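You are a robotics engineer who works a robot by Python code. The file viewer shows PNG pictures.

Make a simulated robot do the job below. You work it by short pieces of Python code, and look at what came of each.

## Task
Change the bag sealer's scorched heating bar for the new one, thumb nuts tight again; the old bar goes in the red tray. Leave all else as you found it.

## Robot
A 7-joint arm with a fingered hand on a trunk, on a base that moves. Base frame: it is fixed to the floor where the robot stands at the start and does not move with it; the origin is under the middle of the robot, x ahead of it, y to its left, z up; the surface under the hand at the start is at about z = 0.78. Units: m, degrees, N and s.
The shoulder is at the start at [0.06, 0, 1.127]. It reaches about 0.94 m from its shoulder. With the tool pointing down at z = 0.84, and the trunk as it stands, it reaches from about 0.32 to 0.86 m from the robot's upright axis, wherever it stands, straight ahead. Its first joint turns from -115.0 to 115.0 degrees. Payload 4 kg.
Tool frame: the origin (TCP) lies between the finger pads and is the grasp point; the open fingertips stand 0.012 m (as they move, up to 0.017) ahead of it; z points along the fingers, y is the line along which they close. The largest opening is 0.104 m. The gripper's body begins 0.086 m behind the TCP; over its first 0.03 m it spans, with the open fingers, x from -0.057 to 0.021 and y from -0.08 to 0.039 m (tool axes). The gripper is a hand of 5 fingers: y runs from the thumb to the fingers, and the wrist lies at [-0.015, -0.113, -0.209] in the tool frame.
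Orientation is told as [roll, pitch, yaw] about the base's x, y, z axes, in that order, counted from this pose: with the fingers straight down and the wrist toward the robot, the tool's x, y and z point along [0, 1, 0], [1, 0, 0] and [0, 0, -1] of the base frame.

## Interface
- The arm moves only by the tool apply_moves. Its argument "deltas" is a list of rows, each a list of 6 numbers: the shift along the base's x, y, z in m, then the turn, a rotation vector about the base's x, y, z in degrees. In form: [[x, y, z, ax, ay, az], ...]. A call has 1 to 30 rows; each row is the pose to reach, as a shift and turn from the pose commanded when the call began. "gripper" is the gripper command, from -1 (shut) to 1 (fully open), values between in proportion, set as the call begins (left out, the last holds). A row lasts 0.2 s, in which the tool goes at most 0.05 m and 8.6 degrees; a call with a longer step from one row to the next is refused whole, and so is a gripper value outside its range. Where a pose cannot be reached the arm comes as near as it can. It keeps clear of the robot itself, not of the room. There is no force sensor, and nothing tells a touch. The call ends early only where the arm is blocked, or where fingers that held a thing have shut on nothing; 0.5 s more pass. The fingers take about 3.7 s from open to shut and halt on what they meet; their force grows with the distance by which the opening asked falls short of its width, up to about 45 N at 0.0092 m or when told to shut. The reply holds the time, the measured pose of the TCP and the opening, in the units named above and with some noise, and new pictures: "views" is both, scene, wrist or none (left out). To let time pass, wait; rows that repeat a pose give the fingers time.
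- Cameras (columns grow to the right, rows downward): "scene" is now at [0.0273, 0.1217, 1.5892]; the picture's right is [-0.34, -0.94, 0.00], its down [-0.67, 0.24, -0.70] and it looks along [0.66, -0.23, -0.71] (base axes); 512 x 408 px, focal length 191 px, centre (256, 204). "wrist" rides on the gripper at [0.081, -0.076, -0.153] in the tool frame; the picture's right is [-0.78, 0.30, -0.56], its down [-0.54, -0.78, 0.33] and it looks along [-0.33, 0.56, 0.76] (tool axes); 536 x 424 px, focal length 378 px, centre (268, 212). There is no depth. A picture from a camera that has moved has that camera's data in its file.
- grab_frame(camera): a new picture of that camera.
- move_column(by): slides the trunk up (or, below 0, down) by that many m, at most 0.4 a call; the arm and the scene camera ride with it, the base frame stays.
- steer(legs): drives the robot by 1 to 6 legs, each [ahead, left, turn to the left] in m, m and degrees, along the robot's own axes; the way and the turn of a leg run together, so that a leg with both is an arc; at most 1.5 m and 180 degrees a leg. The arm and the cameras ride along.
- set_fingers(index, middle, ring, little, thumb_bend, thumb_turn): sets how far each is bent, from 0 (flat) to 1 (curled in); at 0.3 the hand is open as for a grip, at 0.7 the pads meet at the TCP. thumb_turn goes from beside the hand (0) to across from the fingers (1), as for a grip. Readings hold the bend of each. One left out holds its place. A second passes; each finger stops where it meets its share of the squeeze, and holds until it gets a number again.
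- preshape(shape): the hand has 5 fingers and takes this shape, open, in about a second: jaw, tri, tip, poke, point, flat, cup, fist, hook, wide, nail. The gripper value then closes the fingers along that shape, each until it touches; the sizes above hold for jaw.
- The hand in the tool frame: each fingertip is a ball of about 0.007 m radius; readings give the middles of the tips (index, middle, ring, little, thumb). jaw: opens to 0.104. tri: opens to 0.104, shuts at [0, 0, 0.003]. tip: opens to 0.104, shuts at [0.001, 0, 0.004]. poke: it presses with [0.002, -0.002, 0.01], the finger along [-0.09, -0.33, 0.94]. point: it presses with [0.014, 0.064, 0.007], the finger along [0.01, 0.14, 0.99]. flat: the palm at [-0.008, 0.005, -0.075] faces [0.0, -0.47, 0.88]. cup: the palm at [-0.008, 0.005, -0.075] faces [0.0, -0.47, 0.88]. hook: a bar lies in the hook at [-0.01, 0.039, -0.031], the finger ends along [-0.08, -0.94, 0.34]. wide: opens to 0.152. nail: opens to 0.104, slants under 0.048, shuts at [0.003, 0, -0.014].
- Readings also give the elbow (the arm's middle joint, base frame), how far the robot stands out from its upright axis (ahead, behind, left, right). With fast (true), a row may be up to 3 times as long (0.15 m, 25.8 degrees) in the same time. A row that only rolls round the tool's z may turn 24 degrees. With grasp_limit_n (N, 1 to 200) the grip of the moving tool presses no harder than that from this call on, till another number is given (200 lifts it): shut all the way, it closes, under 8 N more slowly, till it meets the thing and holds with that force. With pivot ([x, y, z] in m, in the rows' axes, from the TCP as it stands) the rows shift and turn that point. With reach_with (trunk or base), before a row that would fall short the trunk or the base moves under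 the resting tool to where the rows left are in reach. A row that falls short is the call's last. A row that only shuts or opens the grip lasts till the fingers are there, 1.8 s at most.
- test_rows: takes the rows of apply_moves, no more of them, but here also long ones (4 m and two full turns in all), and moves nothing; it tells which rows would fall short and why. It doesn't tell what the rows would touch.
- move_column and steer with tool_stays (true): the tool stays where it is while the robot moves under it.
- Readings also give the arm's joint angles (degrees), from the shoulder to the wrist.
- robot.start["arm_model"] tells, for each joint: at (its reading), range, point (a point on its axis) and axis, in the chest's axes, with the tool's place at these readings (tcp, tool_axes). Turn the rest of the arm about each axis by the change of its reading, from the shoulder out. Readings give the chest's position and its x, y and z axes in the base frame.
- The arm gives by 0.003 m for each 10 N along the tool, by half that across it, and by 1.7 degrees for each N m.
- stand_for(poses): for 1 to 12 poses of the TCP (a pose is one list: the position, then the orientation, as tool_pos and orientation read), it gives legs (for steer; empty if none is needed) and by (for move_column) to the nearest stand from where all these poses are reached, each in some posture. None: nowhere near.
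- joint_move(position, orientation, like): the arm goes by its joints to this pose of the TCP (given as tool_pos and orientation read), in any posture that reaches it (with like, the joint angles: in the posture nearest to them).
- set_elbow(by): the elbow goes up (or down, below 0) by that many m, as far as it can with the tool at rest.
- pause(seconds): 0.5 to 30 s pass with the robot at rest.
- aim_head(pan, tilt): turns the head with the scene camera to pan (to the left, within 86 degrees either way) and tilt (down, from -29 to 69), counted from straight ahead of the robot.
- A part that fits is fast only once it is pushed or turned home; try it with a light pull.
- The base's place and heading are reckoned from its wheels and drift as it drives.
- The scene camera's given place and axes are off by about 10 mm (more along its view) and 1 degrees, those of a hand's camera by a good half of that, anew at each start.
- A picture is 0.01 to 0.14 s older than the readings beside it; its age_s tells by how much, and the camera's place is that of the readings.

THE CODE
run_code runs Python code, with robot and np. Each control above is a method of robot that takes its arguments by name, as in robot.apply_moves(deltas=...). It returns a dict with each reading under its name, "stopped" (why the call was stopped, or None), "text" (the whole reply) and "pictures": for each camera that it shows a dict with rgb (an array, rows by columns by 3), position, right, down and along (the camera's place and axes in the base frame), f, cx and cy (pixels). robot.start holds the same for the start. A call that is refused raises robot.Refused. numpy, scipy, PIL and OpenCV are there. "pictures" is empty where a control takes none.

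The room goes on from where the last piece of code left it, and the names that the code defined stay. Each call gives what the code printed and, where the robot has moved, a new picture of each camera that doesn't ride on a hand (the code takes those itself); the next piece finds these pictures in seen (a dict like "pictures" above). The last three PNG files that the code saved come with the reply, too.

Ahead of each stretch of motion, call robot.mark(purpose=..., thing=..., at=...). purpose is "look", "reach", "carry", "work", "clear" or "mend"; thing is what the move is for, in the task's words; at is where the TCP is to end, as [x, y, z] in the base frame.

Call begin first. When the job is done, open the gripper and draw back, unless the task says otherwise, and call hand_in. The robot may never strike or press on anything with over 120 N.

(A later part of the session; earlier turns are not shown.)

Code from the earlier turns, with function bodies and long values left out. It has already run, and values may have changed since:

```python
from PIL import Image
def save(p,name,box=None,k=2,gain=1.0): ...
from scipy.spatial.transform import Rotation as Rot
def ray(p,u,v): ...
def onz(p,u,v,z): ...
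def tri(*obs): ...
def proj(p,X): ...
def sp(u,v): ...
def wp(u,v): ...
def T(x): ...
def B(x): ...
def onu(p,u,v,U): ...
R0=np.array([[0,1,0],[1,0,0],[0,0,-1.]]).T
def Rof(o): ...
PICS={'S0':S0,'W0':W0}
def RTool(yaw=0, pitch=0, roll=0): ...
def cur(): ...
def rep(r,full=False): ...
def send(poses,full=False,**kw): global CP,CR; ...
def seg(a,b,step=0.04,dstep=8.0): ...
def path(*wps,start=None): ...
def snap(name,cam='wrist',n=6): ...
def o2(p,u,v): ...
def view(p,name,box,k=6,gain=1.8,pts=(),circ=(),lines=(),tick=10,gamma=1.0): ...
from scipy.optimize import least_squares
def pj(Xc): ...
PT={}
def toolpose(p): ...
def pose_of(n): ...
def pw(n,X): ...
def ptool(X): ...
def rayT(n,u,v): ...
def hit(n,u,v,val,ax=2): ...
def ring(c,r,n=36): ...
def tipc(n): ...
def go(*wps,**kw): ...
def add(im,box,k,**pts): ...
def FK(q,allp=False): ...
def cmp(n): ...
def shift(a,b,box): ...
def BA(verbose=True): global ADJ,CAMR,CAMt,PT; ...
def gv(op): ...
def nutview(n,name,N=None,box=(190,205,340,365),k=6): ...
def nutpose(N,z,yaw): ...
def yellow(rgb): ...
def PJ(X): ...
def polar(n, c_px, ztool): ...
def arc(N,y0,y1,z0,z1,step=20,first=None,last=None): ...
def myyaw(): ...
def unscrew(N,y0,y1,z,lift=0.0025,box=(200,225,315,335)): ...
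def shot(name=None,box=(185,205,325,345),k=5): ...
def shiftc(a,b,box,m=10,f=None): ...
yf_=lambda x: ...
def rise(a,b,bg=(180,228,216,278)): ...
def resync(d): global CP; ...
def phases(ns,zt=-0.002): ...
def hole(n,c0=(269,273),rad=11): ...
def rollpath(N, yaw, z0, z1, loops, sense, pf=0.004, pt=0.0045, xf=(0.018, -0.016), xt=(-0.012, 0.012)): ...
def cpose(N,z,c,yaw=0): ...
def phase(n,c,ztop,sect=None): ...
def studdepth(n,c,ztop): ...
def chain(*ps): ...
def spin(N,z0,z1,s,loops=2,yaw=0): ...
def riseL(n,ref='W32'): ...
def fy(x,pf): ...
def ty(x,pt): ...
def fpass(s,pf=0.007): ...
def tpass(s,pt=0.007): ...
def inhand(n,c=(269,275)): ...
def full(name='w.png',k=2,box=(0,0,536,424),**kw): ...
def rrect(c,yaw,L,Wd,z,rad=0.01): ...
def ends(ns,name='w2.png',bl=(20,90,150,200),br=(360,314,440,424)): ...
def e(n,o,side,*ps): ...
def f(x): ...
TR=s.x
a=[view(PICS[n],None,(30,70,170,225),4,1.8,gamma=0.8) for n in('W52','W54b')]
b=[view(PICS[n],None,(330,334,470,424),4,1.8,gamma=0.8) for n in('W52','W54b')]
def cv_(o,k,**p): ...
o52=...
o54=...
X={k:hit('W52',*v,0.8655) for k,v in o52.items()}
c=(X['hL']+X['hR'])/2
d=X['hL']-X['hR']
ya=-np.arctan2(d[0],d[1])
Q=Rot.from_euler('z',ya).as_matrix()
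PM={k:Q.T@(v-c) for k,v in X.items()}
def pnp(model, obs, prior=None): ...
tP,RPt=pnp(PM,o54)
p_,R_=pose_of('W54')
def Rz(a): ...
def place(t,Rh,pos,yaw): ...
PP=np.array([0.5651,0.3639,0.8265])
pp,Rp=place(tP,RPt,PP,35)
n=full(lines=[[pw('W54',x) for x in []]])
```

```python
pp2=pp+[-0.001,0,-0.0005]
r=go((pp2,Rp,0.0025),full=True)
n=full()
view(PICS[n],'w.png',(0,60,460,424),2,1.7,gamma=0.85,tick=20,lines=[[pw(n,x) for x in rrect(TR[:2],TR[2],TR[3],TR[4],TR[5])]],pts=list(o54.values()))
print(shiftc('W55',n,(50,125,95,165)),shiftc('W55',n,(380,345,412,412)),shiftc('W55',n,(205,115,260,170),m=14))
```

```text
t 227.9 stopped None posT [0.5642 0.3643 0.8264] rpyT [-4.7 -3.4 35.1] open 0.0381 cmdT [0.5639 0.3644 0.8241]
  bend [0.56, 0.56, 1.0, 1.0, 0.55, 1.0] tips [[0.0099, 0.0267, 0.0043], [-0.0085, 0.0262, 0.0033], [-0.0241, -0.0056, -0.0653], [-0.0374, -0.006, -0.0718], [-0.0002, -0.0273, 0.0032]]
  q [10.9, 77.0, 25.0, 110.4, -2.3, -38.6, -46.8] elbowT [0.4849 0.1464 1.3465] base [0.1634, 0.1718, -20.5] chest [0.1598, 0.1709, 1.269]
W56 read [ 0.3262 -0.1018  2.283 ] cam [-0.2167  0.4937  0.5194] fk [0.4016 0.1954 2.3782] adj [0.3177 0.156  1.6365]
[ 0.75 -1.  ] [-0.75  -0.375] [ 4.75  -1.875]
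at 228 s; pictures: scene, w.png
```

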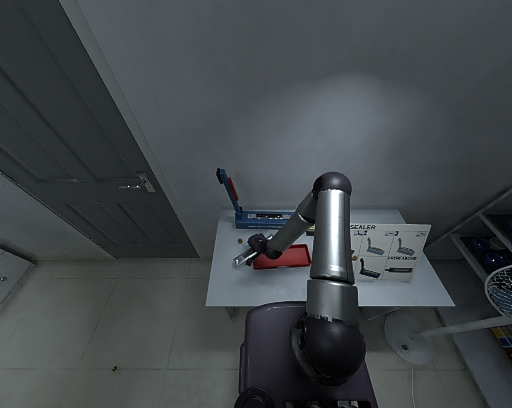

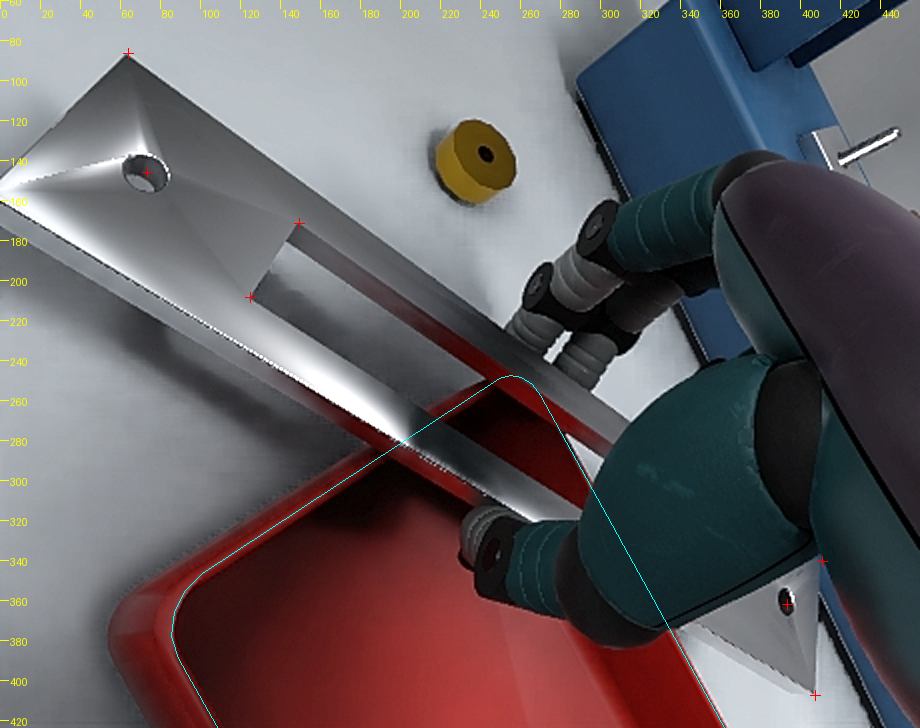

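```python
robot.mark(purpose='clear',thing='clamp plate',at=list(B(pp2+[0,0,0.03])))
r=send([(pp2+[0,0,0.001],Rp)],gripper=gv(0.053),full=True)
n=full();NPARK=n
print(shiftc('W56',n,(50,125,95,165)),shiftc('W56',n,(380,345,412,412)))
```

```text
t 228.7 stopped None posT [0.5654 0.3643 0.8254] rpyT [-4.7 -3.3 35. ] open 0.0494 cmdT [0.5639 0.3644 0.8251]
  bend [0.5, 0.5, 1.0, 1.0, 0.54, 1.0] tips [[0.0088, 0.0324, 0.0041], [-0.0077, 0.0331, 0.0042], [-0.024, -0.0056, -0.064], [-0.0376, -0.0072, -0.0689], [-0.0004, -0.0334, 0.0023]]
  q [10.9, 77.1, 24.9, 110.3, -2.3, -38.6, -46.8] elbowT [0.4845 0.1479 1.3474] base [0.1634, 0.1718, -20.5] chest [0.1598, 0.1708, 1.2689]
W57 read [ 1.5309 -0.1954  0.283 ] cam [ 1.0139 -0.5483 -0.8806] fk [ 0.5359 -0.6873  0.4275] adj [ 1.447  -0.6562 -0.0917]
[-0.25  -2.125] [ 0.625 -1.125]
at 229 s; pictures: scene, w.png
```

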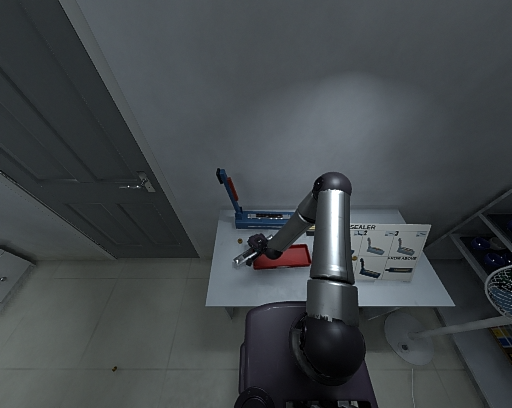

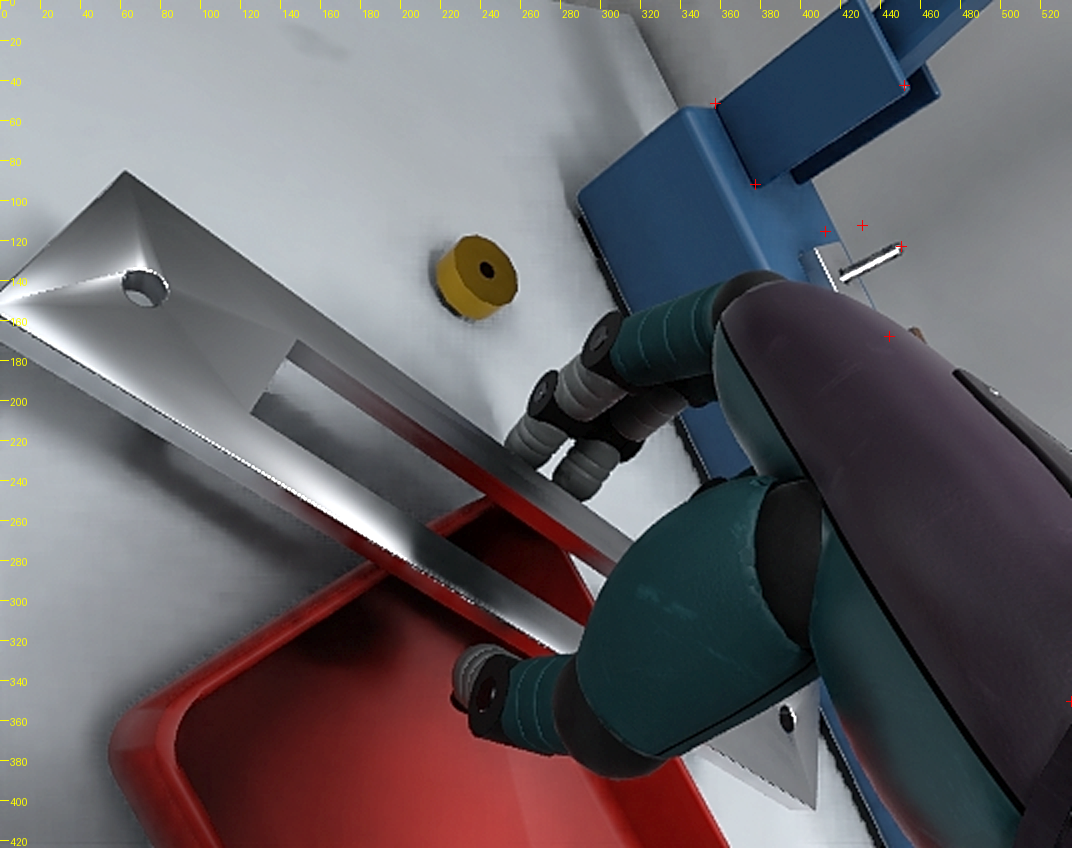

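```python
SY=-2.35;CS=np.array([0.7493,0.2871])
r=go((pp2+[0,0,0.022],Rp,0.012))
robot.mark(purpose='reach',thing='scorched heating bar',at=list(B([CS[0],CS[1],0.870])))
RB=RTool(SY,-1.0,0.2)
r=go(([0.61,0.345,0.89],RTool(26,-2,-3)),([0.71,0.30,0.915],RTool(4,-1)),([CS[0],CS[1],0.90],RB),([CS[0],CS[1],0.892],RB),gripper=gv(0.034),full=True)
n=full();save(snap('S58','scene',8),'s.png',(200,190,360,290),6,1.5)
```

```text
t 229.6 stopped None posT [0.5649 0.3636 0.8465] rpyT [-4.7 -3.3 35. ] open 0.0531 cmdT [0.5639 0.3644 0.8461]
t 231.7 stopped None posT [0.7511 0.2855 0.8926] rpyT [ 0.2 -1.1 -2.2] open 0.0334 cmdT [0.7493 0.2871 0.892 ]
  bend [0.57, 0.57, 0.95, 0.96, 0.57, 1.0] tips [[0.0087, 0.024, 0.0047], [-0.0091, 0.0243, 0.0035], [-0.0249, -0.0067, -0.0552], [-0.0354, -0.0071, -0.0618], [-0.0008, -0.0253, 0.0028]]
  q [-1.6, 66.6, 8.1, 85.6, 43.5, -14.4, -41.9] elbowT [0.4693 0.2203 1.406 ] base [0.1634, 0.1718, -20.5] chest [0.1603, 0.1707, 1.2686]
W58 read [ 1.75   -1.6085  0.6   ] cam [ 0.5156 -1.5615 -0.4321] fk [ 0.1744 -2.3204  1.3408] adj [ 1.3651 -1.527   0.1676]
at 232 s; pictures: scene, w.png, s.png
```

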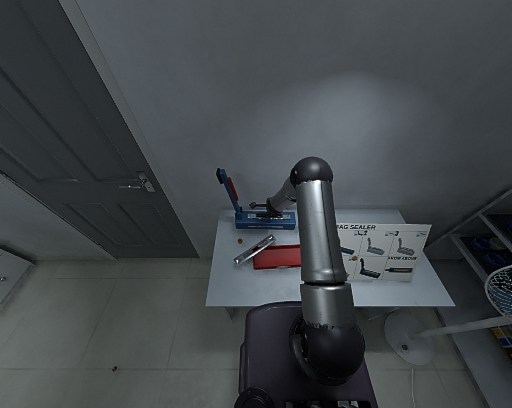

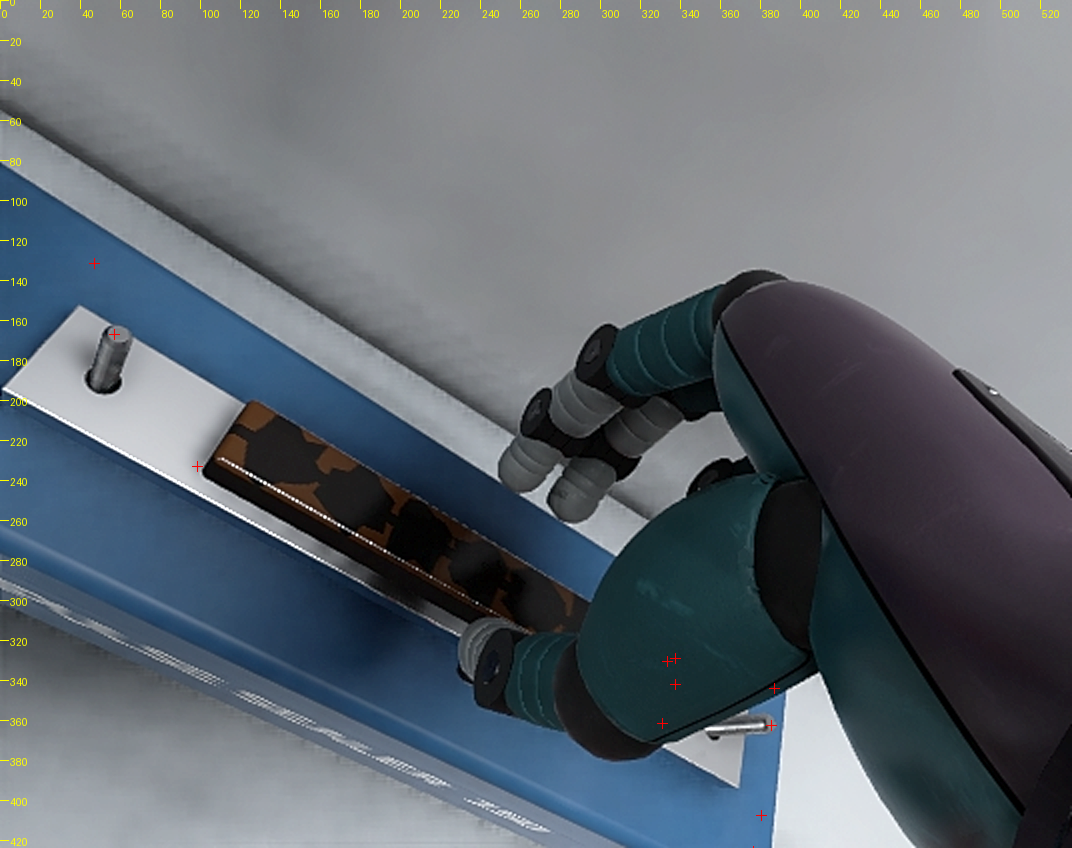

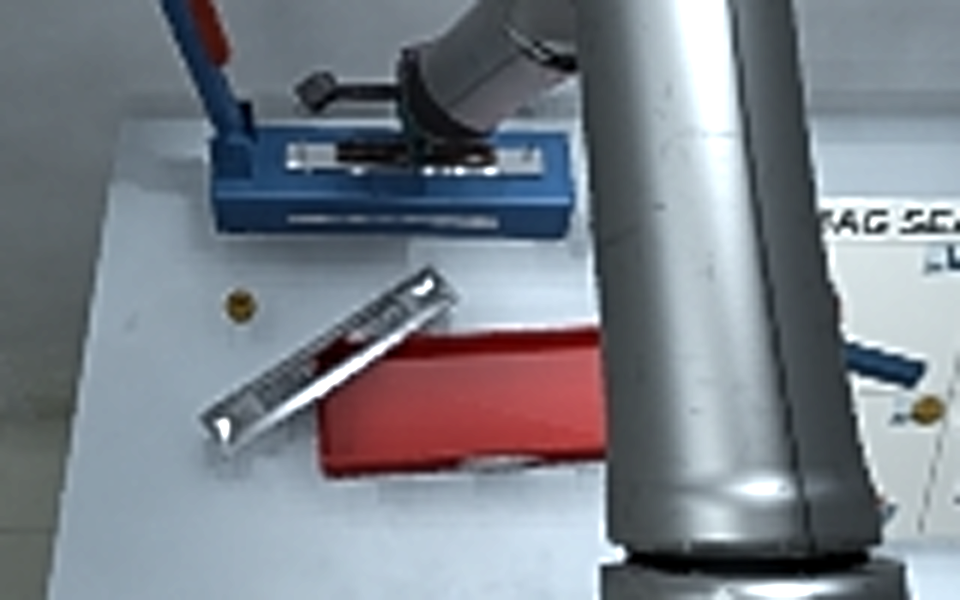

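```python
r=robot.set_fingers(index=0.755,middle=0.755,thumb_bend=0.45);rep(r,True)
n=full()
print(hit('W2',407.5,350.5,PT['holeL'][2]),PT['holeL'])
a=view(PICS[n],None,(0,140,150,250),5,1.5,gamma=0.8);b=view(PICS[n],None,(320,314,400,424),5,1.5,gamma=0.8)
Image.fromarray(np.hstack([a,b])).save('w2.png')
```

```text
t 233.0 stopped None posT [0.7511 0.2856 0.8926] rpyT [ 0.1 -1.1 -2.2] open 0.0285 cmdT [0.7493 0.2871 0.892 ]
  bend [0.73, 0.73, 0.95, 0.96, 0.49, 1.0] tips [[0.0062, 0.0036, -0.0009], [-0.0093, 0.0036, -0.0032], [-0.0249, -0.0067, -0.0552], [-0.0354, -0.0071, -0.0618], [-0.0024, -0.0389, 0.0036]]
  q [-1.6, 66.6, 8.2, 85.6, 43.4, -14.5, -41.9] elbowT [0.4693 0.2203 1.406 ] base [0.1634, 0.1718, -20.5] chest [0.1603, 0.1708, 1.2686]
W59 read [ 1.8098 -1.4803  0.6   ] cam [ 0.3533 -1.4077 -0.4321] fk [ 0.42   -1.5752  1.5949] adj [ 1.3544 -1.4597  0.2284]
[ 0.6975 -0.1039  0.803 ] [0.6991 0.1041 0.803 ]
at 233 s; pictures: scene, w.png, w2.png
```

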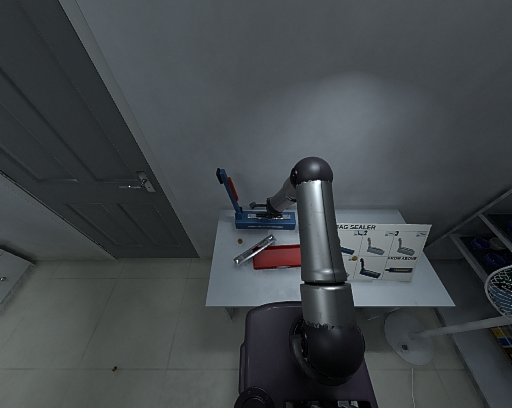

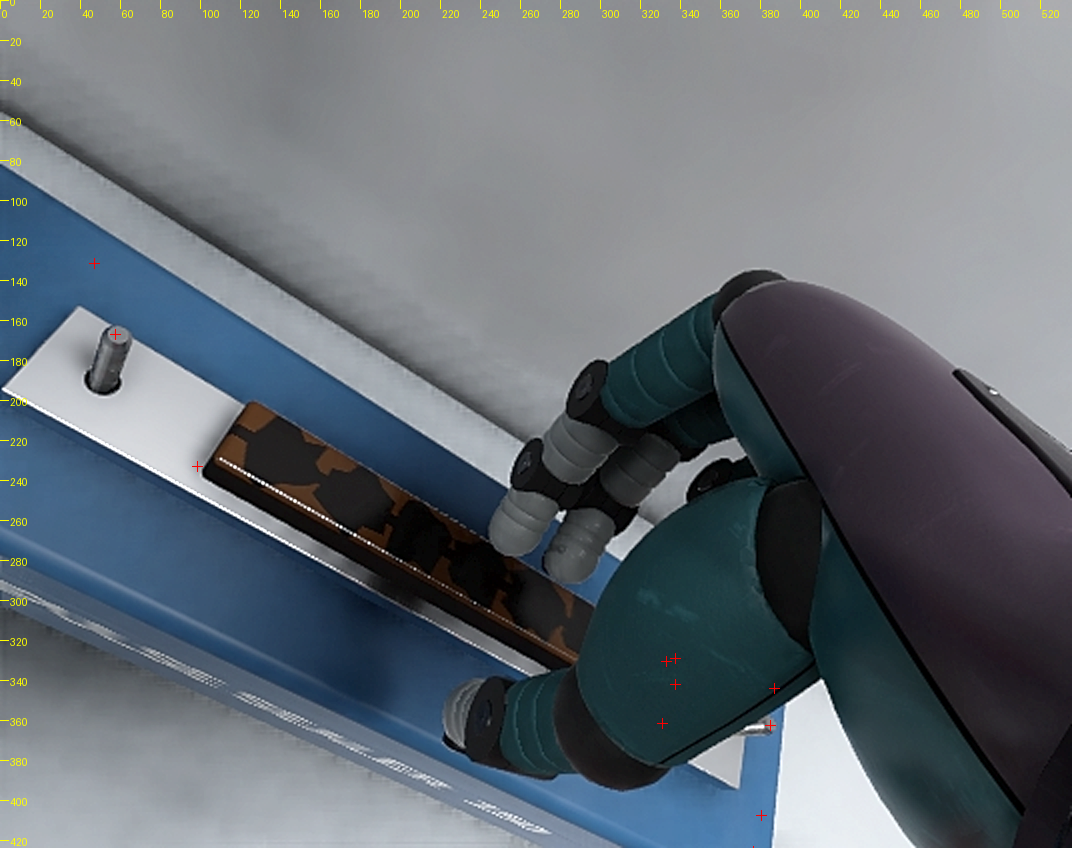

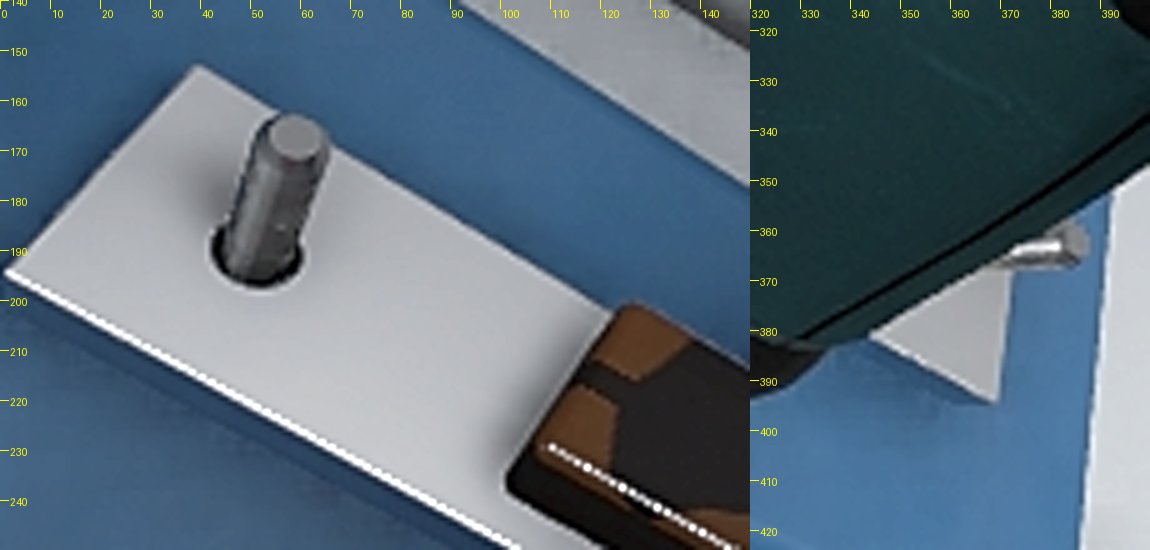

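```python
o59={**cv_((0,140),5,hL=(258,254),BL=(197,64),FL=(4,272)),**cv_((320-150,314),5,FR=(997,404))}
X={k:hit('W59',*v,0.858) for k,v in o59.items()};print(X,hit('W59',59,167.3,0.881),hit('W59',320+324/5,314+244/5,0.881))
r=robot.set_fingers(index=0.78,middle=0.772);rep(r,True)
AL=18
def barpose(c,yaw,g,roll=0):
    R=RTool(yaw,AL,roll);return np.array(c,float)-R@g,R
tips=np.array(r['fingertips']);R_=RTool(0,AL)
print([R_@t for t in tips[[0,1,4]]])
GB=(tips[0]+tips[1])/2-R_.T@np.array([0.0155,0,0]);print(GB)
r=go(barpose([CS[0]+0.002,CS[1],0.887],SY,GB),full=True)
n=full()
```

```text
{'hL': array([0.7532, 0.3915, 0.858 ]), 'BL': array([0.7677, 0.4058, 0.858 ]), 'FL': array([0.7405, 0.4069, 0.858 ]), 'FR': array([0.7308, 0.1691, 0.858 ])} [0.7544 0.3919 0.881 ] [0.7453 0.1828 0.881 ]
t 234.5 stopped None posT [0.7511 0.2856 0.8926] rpyT [ 0.1 -1.1 -2.2] open 0.021 cmdT [0.7493 0.2871 0.892 ]
  bend [0.77, 0.77, 0.95, 0.96, 0.51, 1.0] tips [[0.0046, -0.0094, -0.007], [-0.0095, -0.005, -0.009], [-0.0249, -0.0067, -0.0552], [-0.0354, -0.0071, -0.0618], [-0.0021, -0.0421, 0.0039]]
  q [-1.6, 66.6, 8.2, 85.6, 43.4, -14.5, -41.9] elbowT [0.4693 0.2203 1.406 ] base [0.1634, 0.1718, -20.5] chest [0.1603, 0.1708, 1.2686]
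[array([-0.0068,  0.0046,  0.0096]), array([-0.002 , -0.0095,  0.0101]), array([-0.0412, -0.0021,  0.0093])]
[-0.0024 -0.0219 -0.0032]
t 235.9 stopped None posT [0.7719 0.2888 0.8754] rpyT [-0.2 18.2 -2.3] open 0.0211 cmdT [0.7713 0.2887 0.8772]
  bend [0.78, 0.77, 0.95, 0.96, 0.51, 1.0] tips [[0.0048, -0.0091, -0.0093], [-0.0095, -0.005, -0.009], [-0.0249, -0.0067, -0.0552], [-0.0354, -0.0071, -0.0618], [-0.0021, -0.0421, 0.0039]]
  q [-23.9, 79.7, -34.8, 61.4, 54.3, 33.2, -20.5] elbowT [0.467  0.3516 1.3307] base [0.1634, 0.1718, -20.5] chest [0.1588, 0.1717, 1.268]
W60 read [ 0.6105  0.0796 -1.7666] cam [ 0.561   0.5702 -0.6636] fk [ 0.2231 -0.6284  0.6439] adj [ 0.4145  0.098  -1.1265]
at 236 s; pictures: scene, w.png
```

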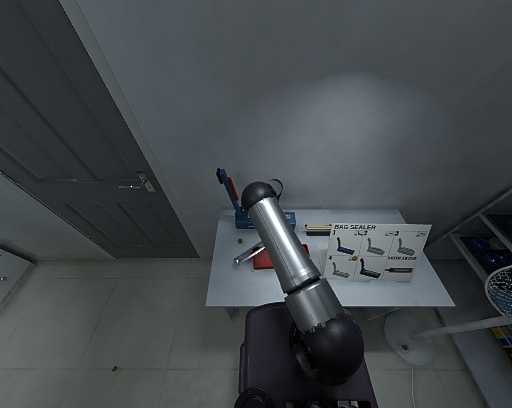

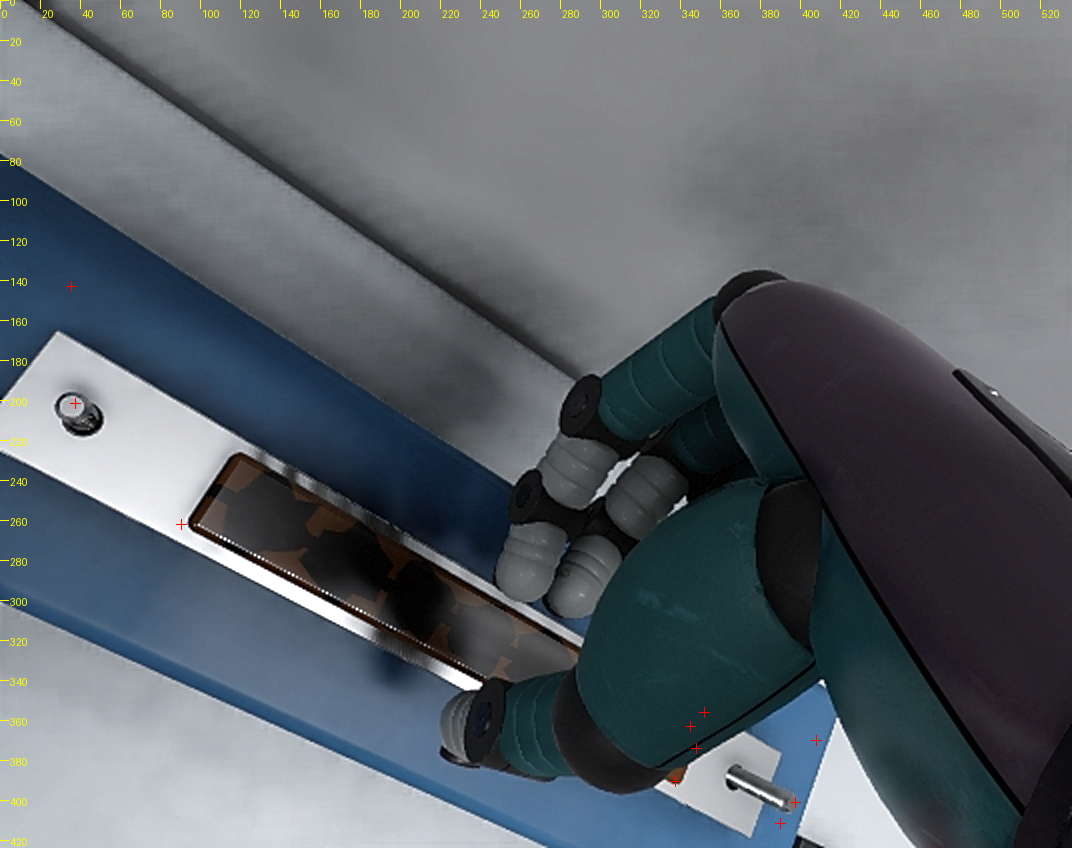

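```python
r=robot.set_fingers(index=0.771);rep(r,True)
tips=np.array(r['fingertips']);print([R_@t for t in tips[[0,1,4]]])
GB=(tips[0]+tips[1])/2-R_.T@np.array([0.0125,0,0]);print(GB)
CS=np.array([0.7496,0.2873])
r=go(barpose([CS[0]+0.006,CS[1],0.880],SY,GB),barpose([CS[0]+0.006,CS[1],0.8672],SY,GB)+(0.007,),barpose([CS[0]+0.001,CS[1],0.8668],SY,GB),full=True)
n=full();view(PICS[n],'w2.png',(190,220,420,424),4,2.2,gamma=0.8,circ=tipc(n))
```

```text
t 236.8 stopped None posT [0.7719 0.2885 0.8751] rpyT [-0.2 18.2 -2.3] open 0.0214 cmdT [0.7713 0.2887 0.8772]
  bend [0.77, 0.77, 0.95, 0.96, 0.51, 1.0] tips [[0.0049, -0.0086, -0.007], [-0.0095, -0.005, -0.009], [-0.0249, -0.0067, -0.0552], [-0.0354, -0.0071, -0.0618], [-0.0021, -0.0421, 0.0039]]
  q [-23.8, 79.7, -34.8, 61.5, 54.3, 33.1, -20.5] elbowT [0.4659 0.3517 1.3294] base [0.1634, 0.1718, -20.5] chest [0.1588, 0.1717, 1.268]
[array([-0.006 ,  0.0049,  0.0093]), array([-0.002 , -0.0095,  0.0101]), array([-0.0412, -0.0021,  0.0093])]
[-0.0023 -0.0187 -0.0041]
t 238.2 stopped None posT [0.769  0.2884 0.8584] rpyT [-0.1 18.  -2.2] open 0.0229 cmdT [0.7672 0.2889 0.8571]
  bend [0.77, 0.77, 0.95, 0.96, 0.51, 1.0] tips [[0.0049, -0.0073, -0.0082], [-0.0098, -0.0047, -0.01], [-0.0249, -0.0067, -0.0552], [-0.0354, -0.0071, -0.0618], [-0.0021, -0.0421, 0.0039]]
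  q [-23.4, 81.3, -33.6, 61.1, 54.6, 31.3, -20.9] elbowT [0.4671 0.3519 1.3206] base [0.1634, 0.1718, -20.5] chest [0.1593, 0.1715, 1.268]
W61 read [ 1.8579 -0.503   1.3098] cam [ 0.433  -0.6194  1.5128] fk [ 0.7107 -1.9806  2.764 ] adj [ 1.2583 -0.6836  1.4853]
at 238 s; pictures: scene, w.png, w2.png
```

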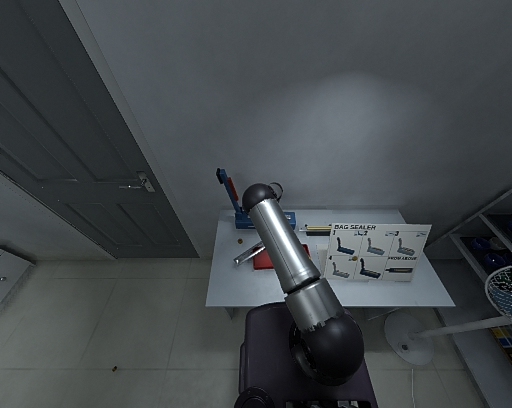

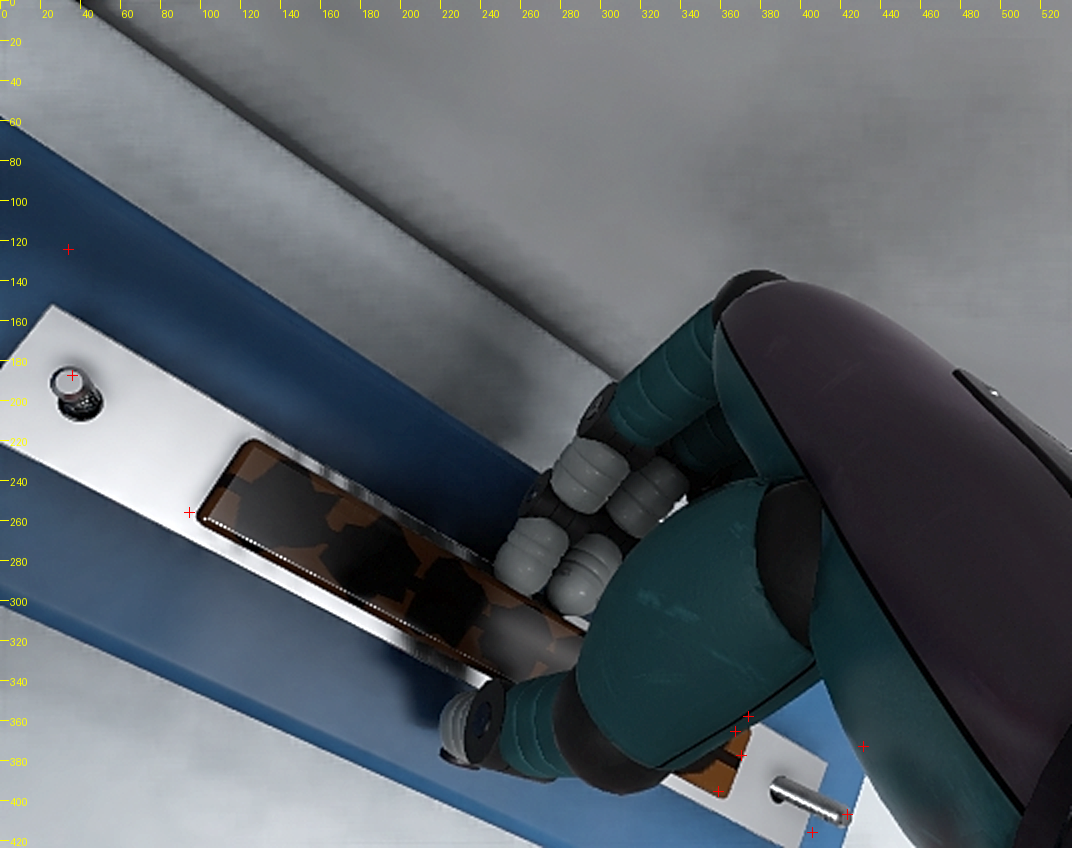

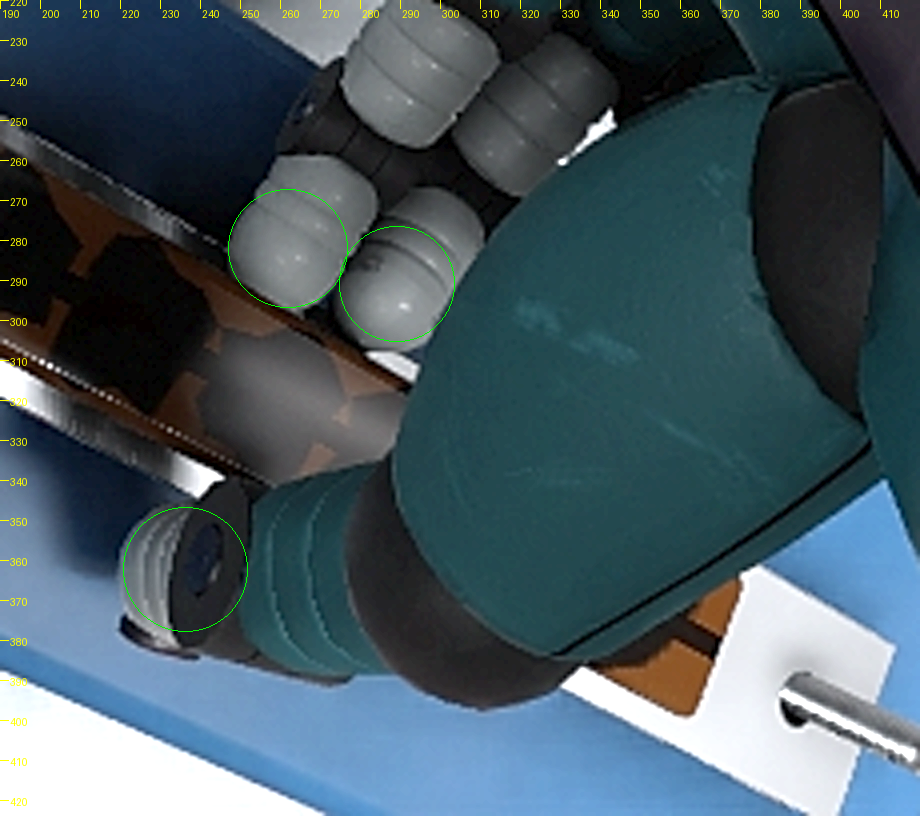

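```python
r=go(barpose([CS[0]+0.001,CS[1]+0.0005,0.8652],SY,GB))
r=robot.set_fingers(thumb_bend=0.585);rep(r,True)
n1=full()
robot.mark(purpose='carry',thing='scorched heating bar',at=list(B([0.55,0.22,0.80])))
r=go(barpose([CS[0]+0.001,CS[1]+0.0005,0.874],SY,GB)+(0.003,),full=True)
n2=full()
def ends(ns,name='w2.png',bl=(0,140,140,275),bm=(210,250,320,385),br=(340,289,440,424),k=4):
    Image.fromarray(np.vstack([np.hstack([view(PICS[n],None,b,k,1.6,gamma=0.8) for b in(bl,bm,br)]) for n in ns])).save(name)
ends([n1,n2])
```

```text
t 239.1 stopped None posT [0.7706 0.2897 0.8574] rpyT [-0.3 17.9 -2.4] open 0.0222 cmdT [0.7672 0.2894 0.8555]
t 240.5 stopped None posT [0.7696 0.2879 0.859 ] rpyT [-0.2 17.9 -2.5] open 0.0182 cmdT [0.7672 0.2894 0.8555]
  bend [0.76, 0.77, 0.95, 0.96, 0.55, 1.0] tips [[0.0068, -0.0052, -0.0061], [-0.0098, -0.006, -0.0095], [-0.0249, -0.0067, -0.0552], [-0.0354, -0.0071, -0.0618], [-0.0016, -0.0372, 0.004]]
  q [-23.5, 81.4, -33.7, 61.0, 54.5, 31.2, -20.7] elbowT [0.4663 0.3494 1.3197] base [0.1633, 0.1718, -20.5] chest [0.1603, 0.1708, 1.268]
W62 read [ 2.3792 -1.5582  3.5098] cam [-0.0966 -1.4185  2.7128] fk [ 1.2567 -2.2901  4.0632] adj [ 1.238  -1.8404  3.2954]
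t 241.6 stopped None posT [0.7674 0.2887 0.8631] rpyT [-0.3 17.9 -2.4] open 0.0178 cmdT [0.7672 0.2894 0.8643]
  bend [0.75, 0.76, 0.95, 0.96, 0.55, 1.0] tips [[0.0082, -0.003, -0.0038], [-0.0096, -0.0028, -0.0075], [-0.0249, -0.0067, -0.0552], [-0.0354, -0.0071, -0.0618], [-0.0003, -0.0344, 0.0046]]
  q [-23.7, 80.4, -33.5, 62.2, 54.4, 31.0, -21.0] elbowT [0.4682 0.3522 1.3251] base [0.1634, 0.1718, -20.5] chest [0.1607, 0.1715, 1.2667]
W63 read [ 0.1747 -0.7643 -1.1902] cam [ 0.2789 -0.1113 -1.3872] fk [-0.9634 -2.2975  0.4315] adj [ 0.408  -0.8714 -1.0535]
at 242 s; pictures: scene, w.png, w2.png
```

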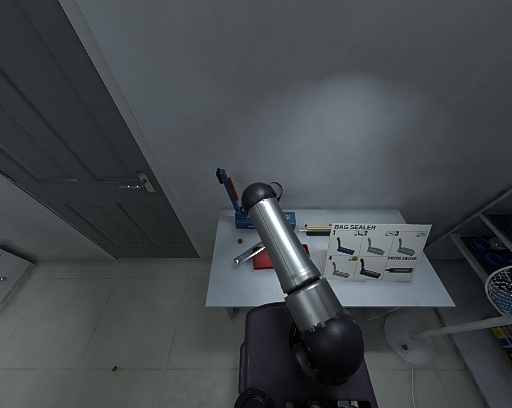

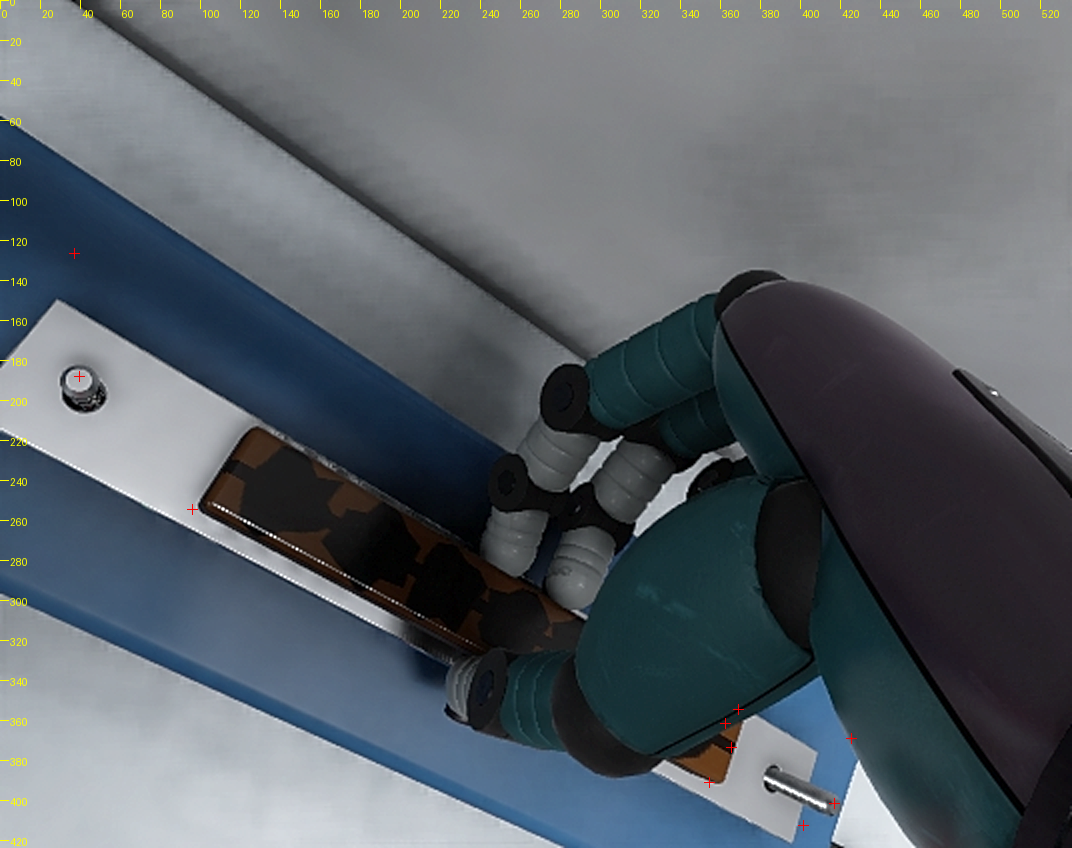

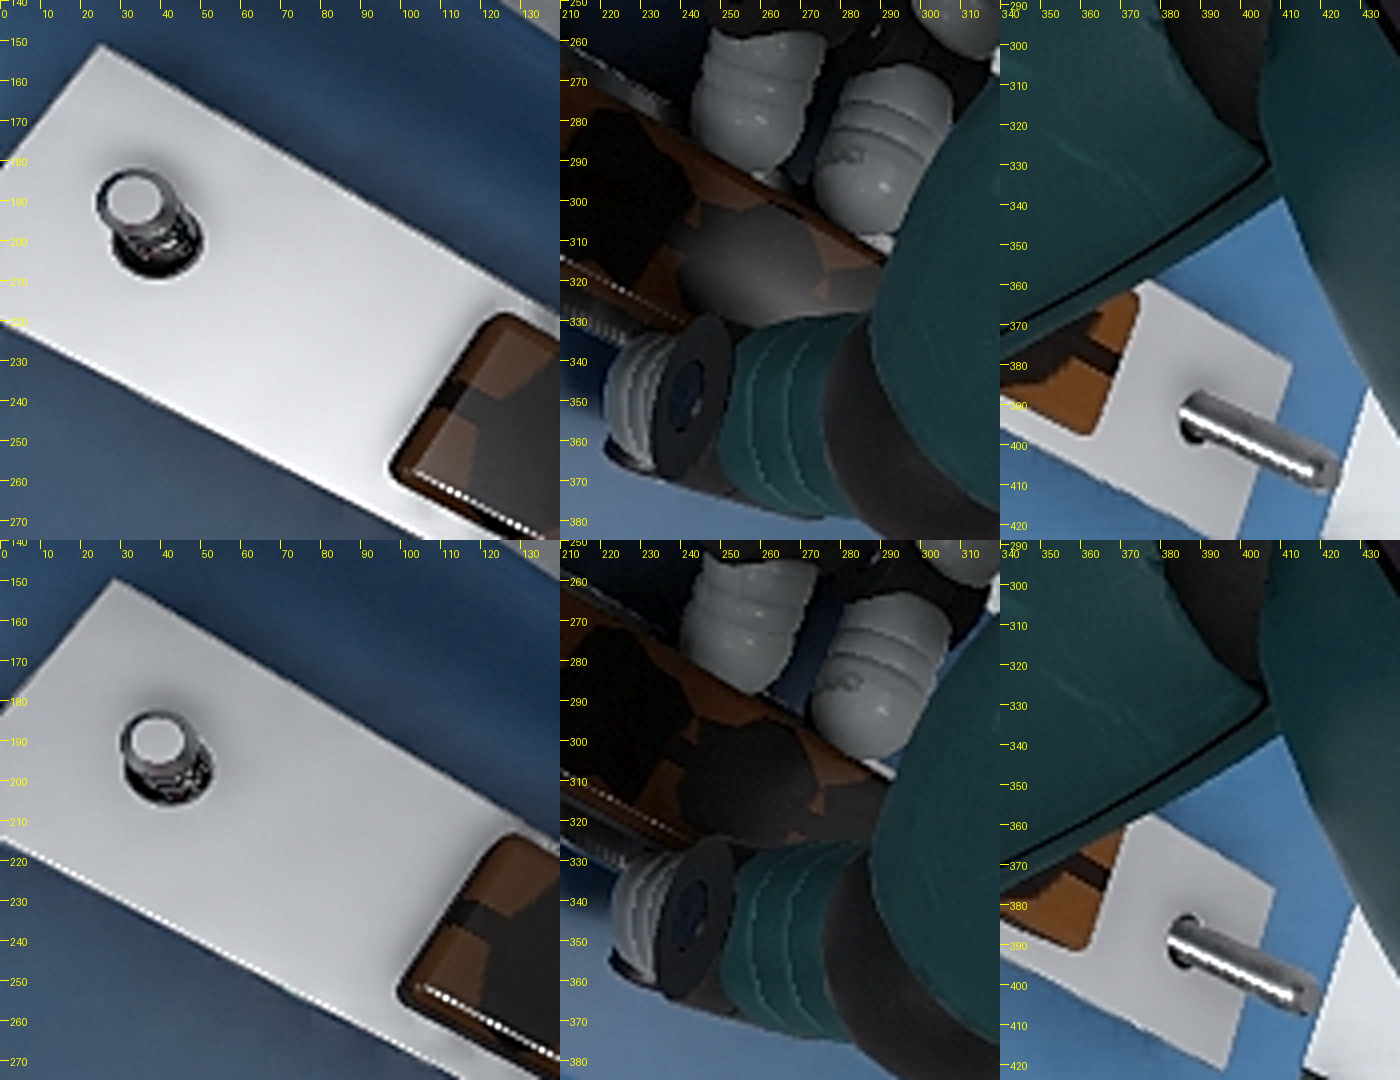

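```python
def e3(row,k=4,**p):
    o={}
    for n,(x,y) in p.items():
        y-=540*row
        o[n]=(x/k,140+y/k) if x<560 else ((210+(x-560)/k,250+y/k) if x<1000 else (340+(x-1000)/k,289+y/k))
    return o
o62=e3(0,hL=(158,240),BL=(100,42),cL=(455,395),cR=(1121,361),hR=(1195,417),BR=(1294,364))
o63=e3(1,hL=(169,767),BL=(114,576),cL=(461,912),cR=(1109,881),hR=(1185,942),BR=(1276,888),FR=(1224,1070))
X={k:hit('W62',*v,0.872 if k[0]=='c' else 0.858) for k,v in o62.items()};c=(X['hL']+X['hR'])/2;d=X['hL']-X['hR'];ya=-np.arctan2(d[0],d[1]);Q=Rot.from_euler('z',ya).as_matrix()
print(c,np.degrees(ya));print({k:Q.T@(v-c) for k,v in X.items()})
BM={'hL':[0,0.105,0],'hR':[0,-0.105,0],'BL':[0.014,0.12,0],'FL':[-0.014,0.12,0],'BR':[0.014,-0.12,0],'FR':[-0.014,-0.12,0],'cL':[0,0.0735,0.014],'cR':[0,-0.0735,0.014]}
def world(n,t,Rh):
    p_,R_=pose_of(n);print(' world',p_+R_@t,Rot.from_matrix(R_@Rh).as_euler('xyz',degrees=True),'holes',[p_+R_@(t+Rh@np.array([0,s,0])) for s in(0.105,-0.105)])
world('W62',*pnp(BM,o62));tB,RBt=pnp(BM,o63);world('W63',tB,RBt)
print('studs',[hit('W63',*v,0.881) for v in e3(1,a=(158,741),b=(1306,998)).values()],[hit('W62',*v,0.881) for v in e3(0,a=(135,200),b=(1328,472)).values()])
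```

```text
[0.7481 0.2875 0.858 ] -2.3148748824567806
{'hL': array([0.    , 0.1042, 0.    ]), 'BL': array([0.0139, 0.119 , 0.    ]), 'cL': array([0.0001, 0.0731, 0.014 ]), 'cR': array([ 0.001 , -0.0739,  0.014 ]), 'hR': array([ 0.    , -0.1042,  0.    ]), 'BR': array([ 0.0139, -0.1195,  0.    ])}
pose(ahead,left,up mm | r p y) [-18.7  -1.5  -7.8] [  0.04 -16.56   0.18] sd [0.1 0.1 0.2] [0.15 0.56 0.05] cost 9.1
 world [0.7482 0.2869 0.8571] [-0.1318  1.3302 -2.2601] holes [array([0.7523, 0.3919, 0.8568]), array([0.7441, 0.182 , 0.8573])]
pose(ahead,left,up mm | r p y) [-16.1  -1.1 -10.5] [ -0.12 -14.29   0.03] sd [0.1 0.1 0.2] [0.15 0.48 0.05] cost 9.4
 world [0.749  0.2882 0.8582] [-0.4103  3.5906 -2.308 ] holes [array([0.7532, 0.3931, 0.8575]), array([0.7448, 0.1833, 0.859 ])]
studs [array([0.7533, 0.3921, 0.881 ]), array([0.7447, 0.1825, 0.881 ])] [array([0.7532, 0.392 , 0.881 ]), array([0.7448, 0.1825, 0.881 ])]
at 242 s; pictures: none, as the robot has not moved
```

```python
BM={'hL':[0,0.1048,0],'hR':[0,-0.1048,0],'BL':[0.014,0.1197,0],'FL':[-0.014,0.1197,0],'BR':[0.014,-0.1197,0],'FR':[-0.014,-0.1197,0],'cL':[0,0.074,0.014],'cR':[0,-0.074,0.014]}
CS=np.array([0.7491,0.2873]);tB,RBt=pnp(BM,o63)
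OFF=np.array([-0.0003,0.0007,0])
r=go(place(tB,RBt,np.r_[CS,0.862]+OFF,SY),place(tB,RBt,np.r_[CS,0.873]+OFF,SY)+(0.004,),full=True)
n=full();ends([n2,n])
```

```text
pose(ahead,left,up mm | r p y) [-16.4  -1.2  -9.9] [  0.2  -14.05   0.08] sd [0.1 0.1 0.2] [0.15 0.48 0.05] cost 3.4
t 242.7 stopped None posT [0.7678 0.2892 0.8777] rpyT [-0.4 14.1 -2.6] open 0.0172 cmdT [0.7671 0.2884 0.8786]
  bend [0.75, 0.76, 0.95, 0.96, 0.55, 1.0] tips [[0.0079, -0.0039, -0.0039], [-0.0096, -0.0028, -0.0075], [-0.0249, -0.0067, -0.0552], [-0.0354, -0.0071, -0.0618], [-0.0003, -0.0344, 0.0046]]
  q [-24.0, 76.5, -30.8, 67.7, 56.1, 24.8, -25.4] elbowT [0.4582 0.3501 1.3513] base [0.1634, 0.1718, -20.5] chest [0.1603, 0.1718, 1.2668]
W64 read [ 0.6277  0.8176 -0.914 ] cam [-0.9823 -0.1111 -2.075 ] fk [-0.9505 -0.4017  0.8792] adj [-0.2311  0.1329 -1.3949]
at 243 s; pictures: scene, w.png, w2.png
```

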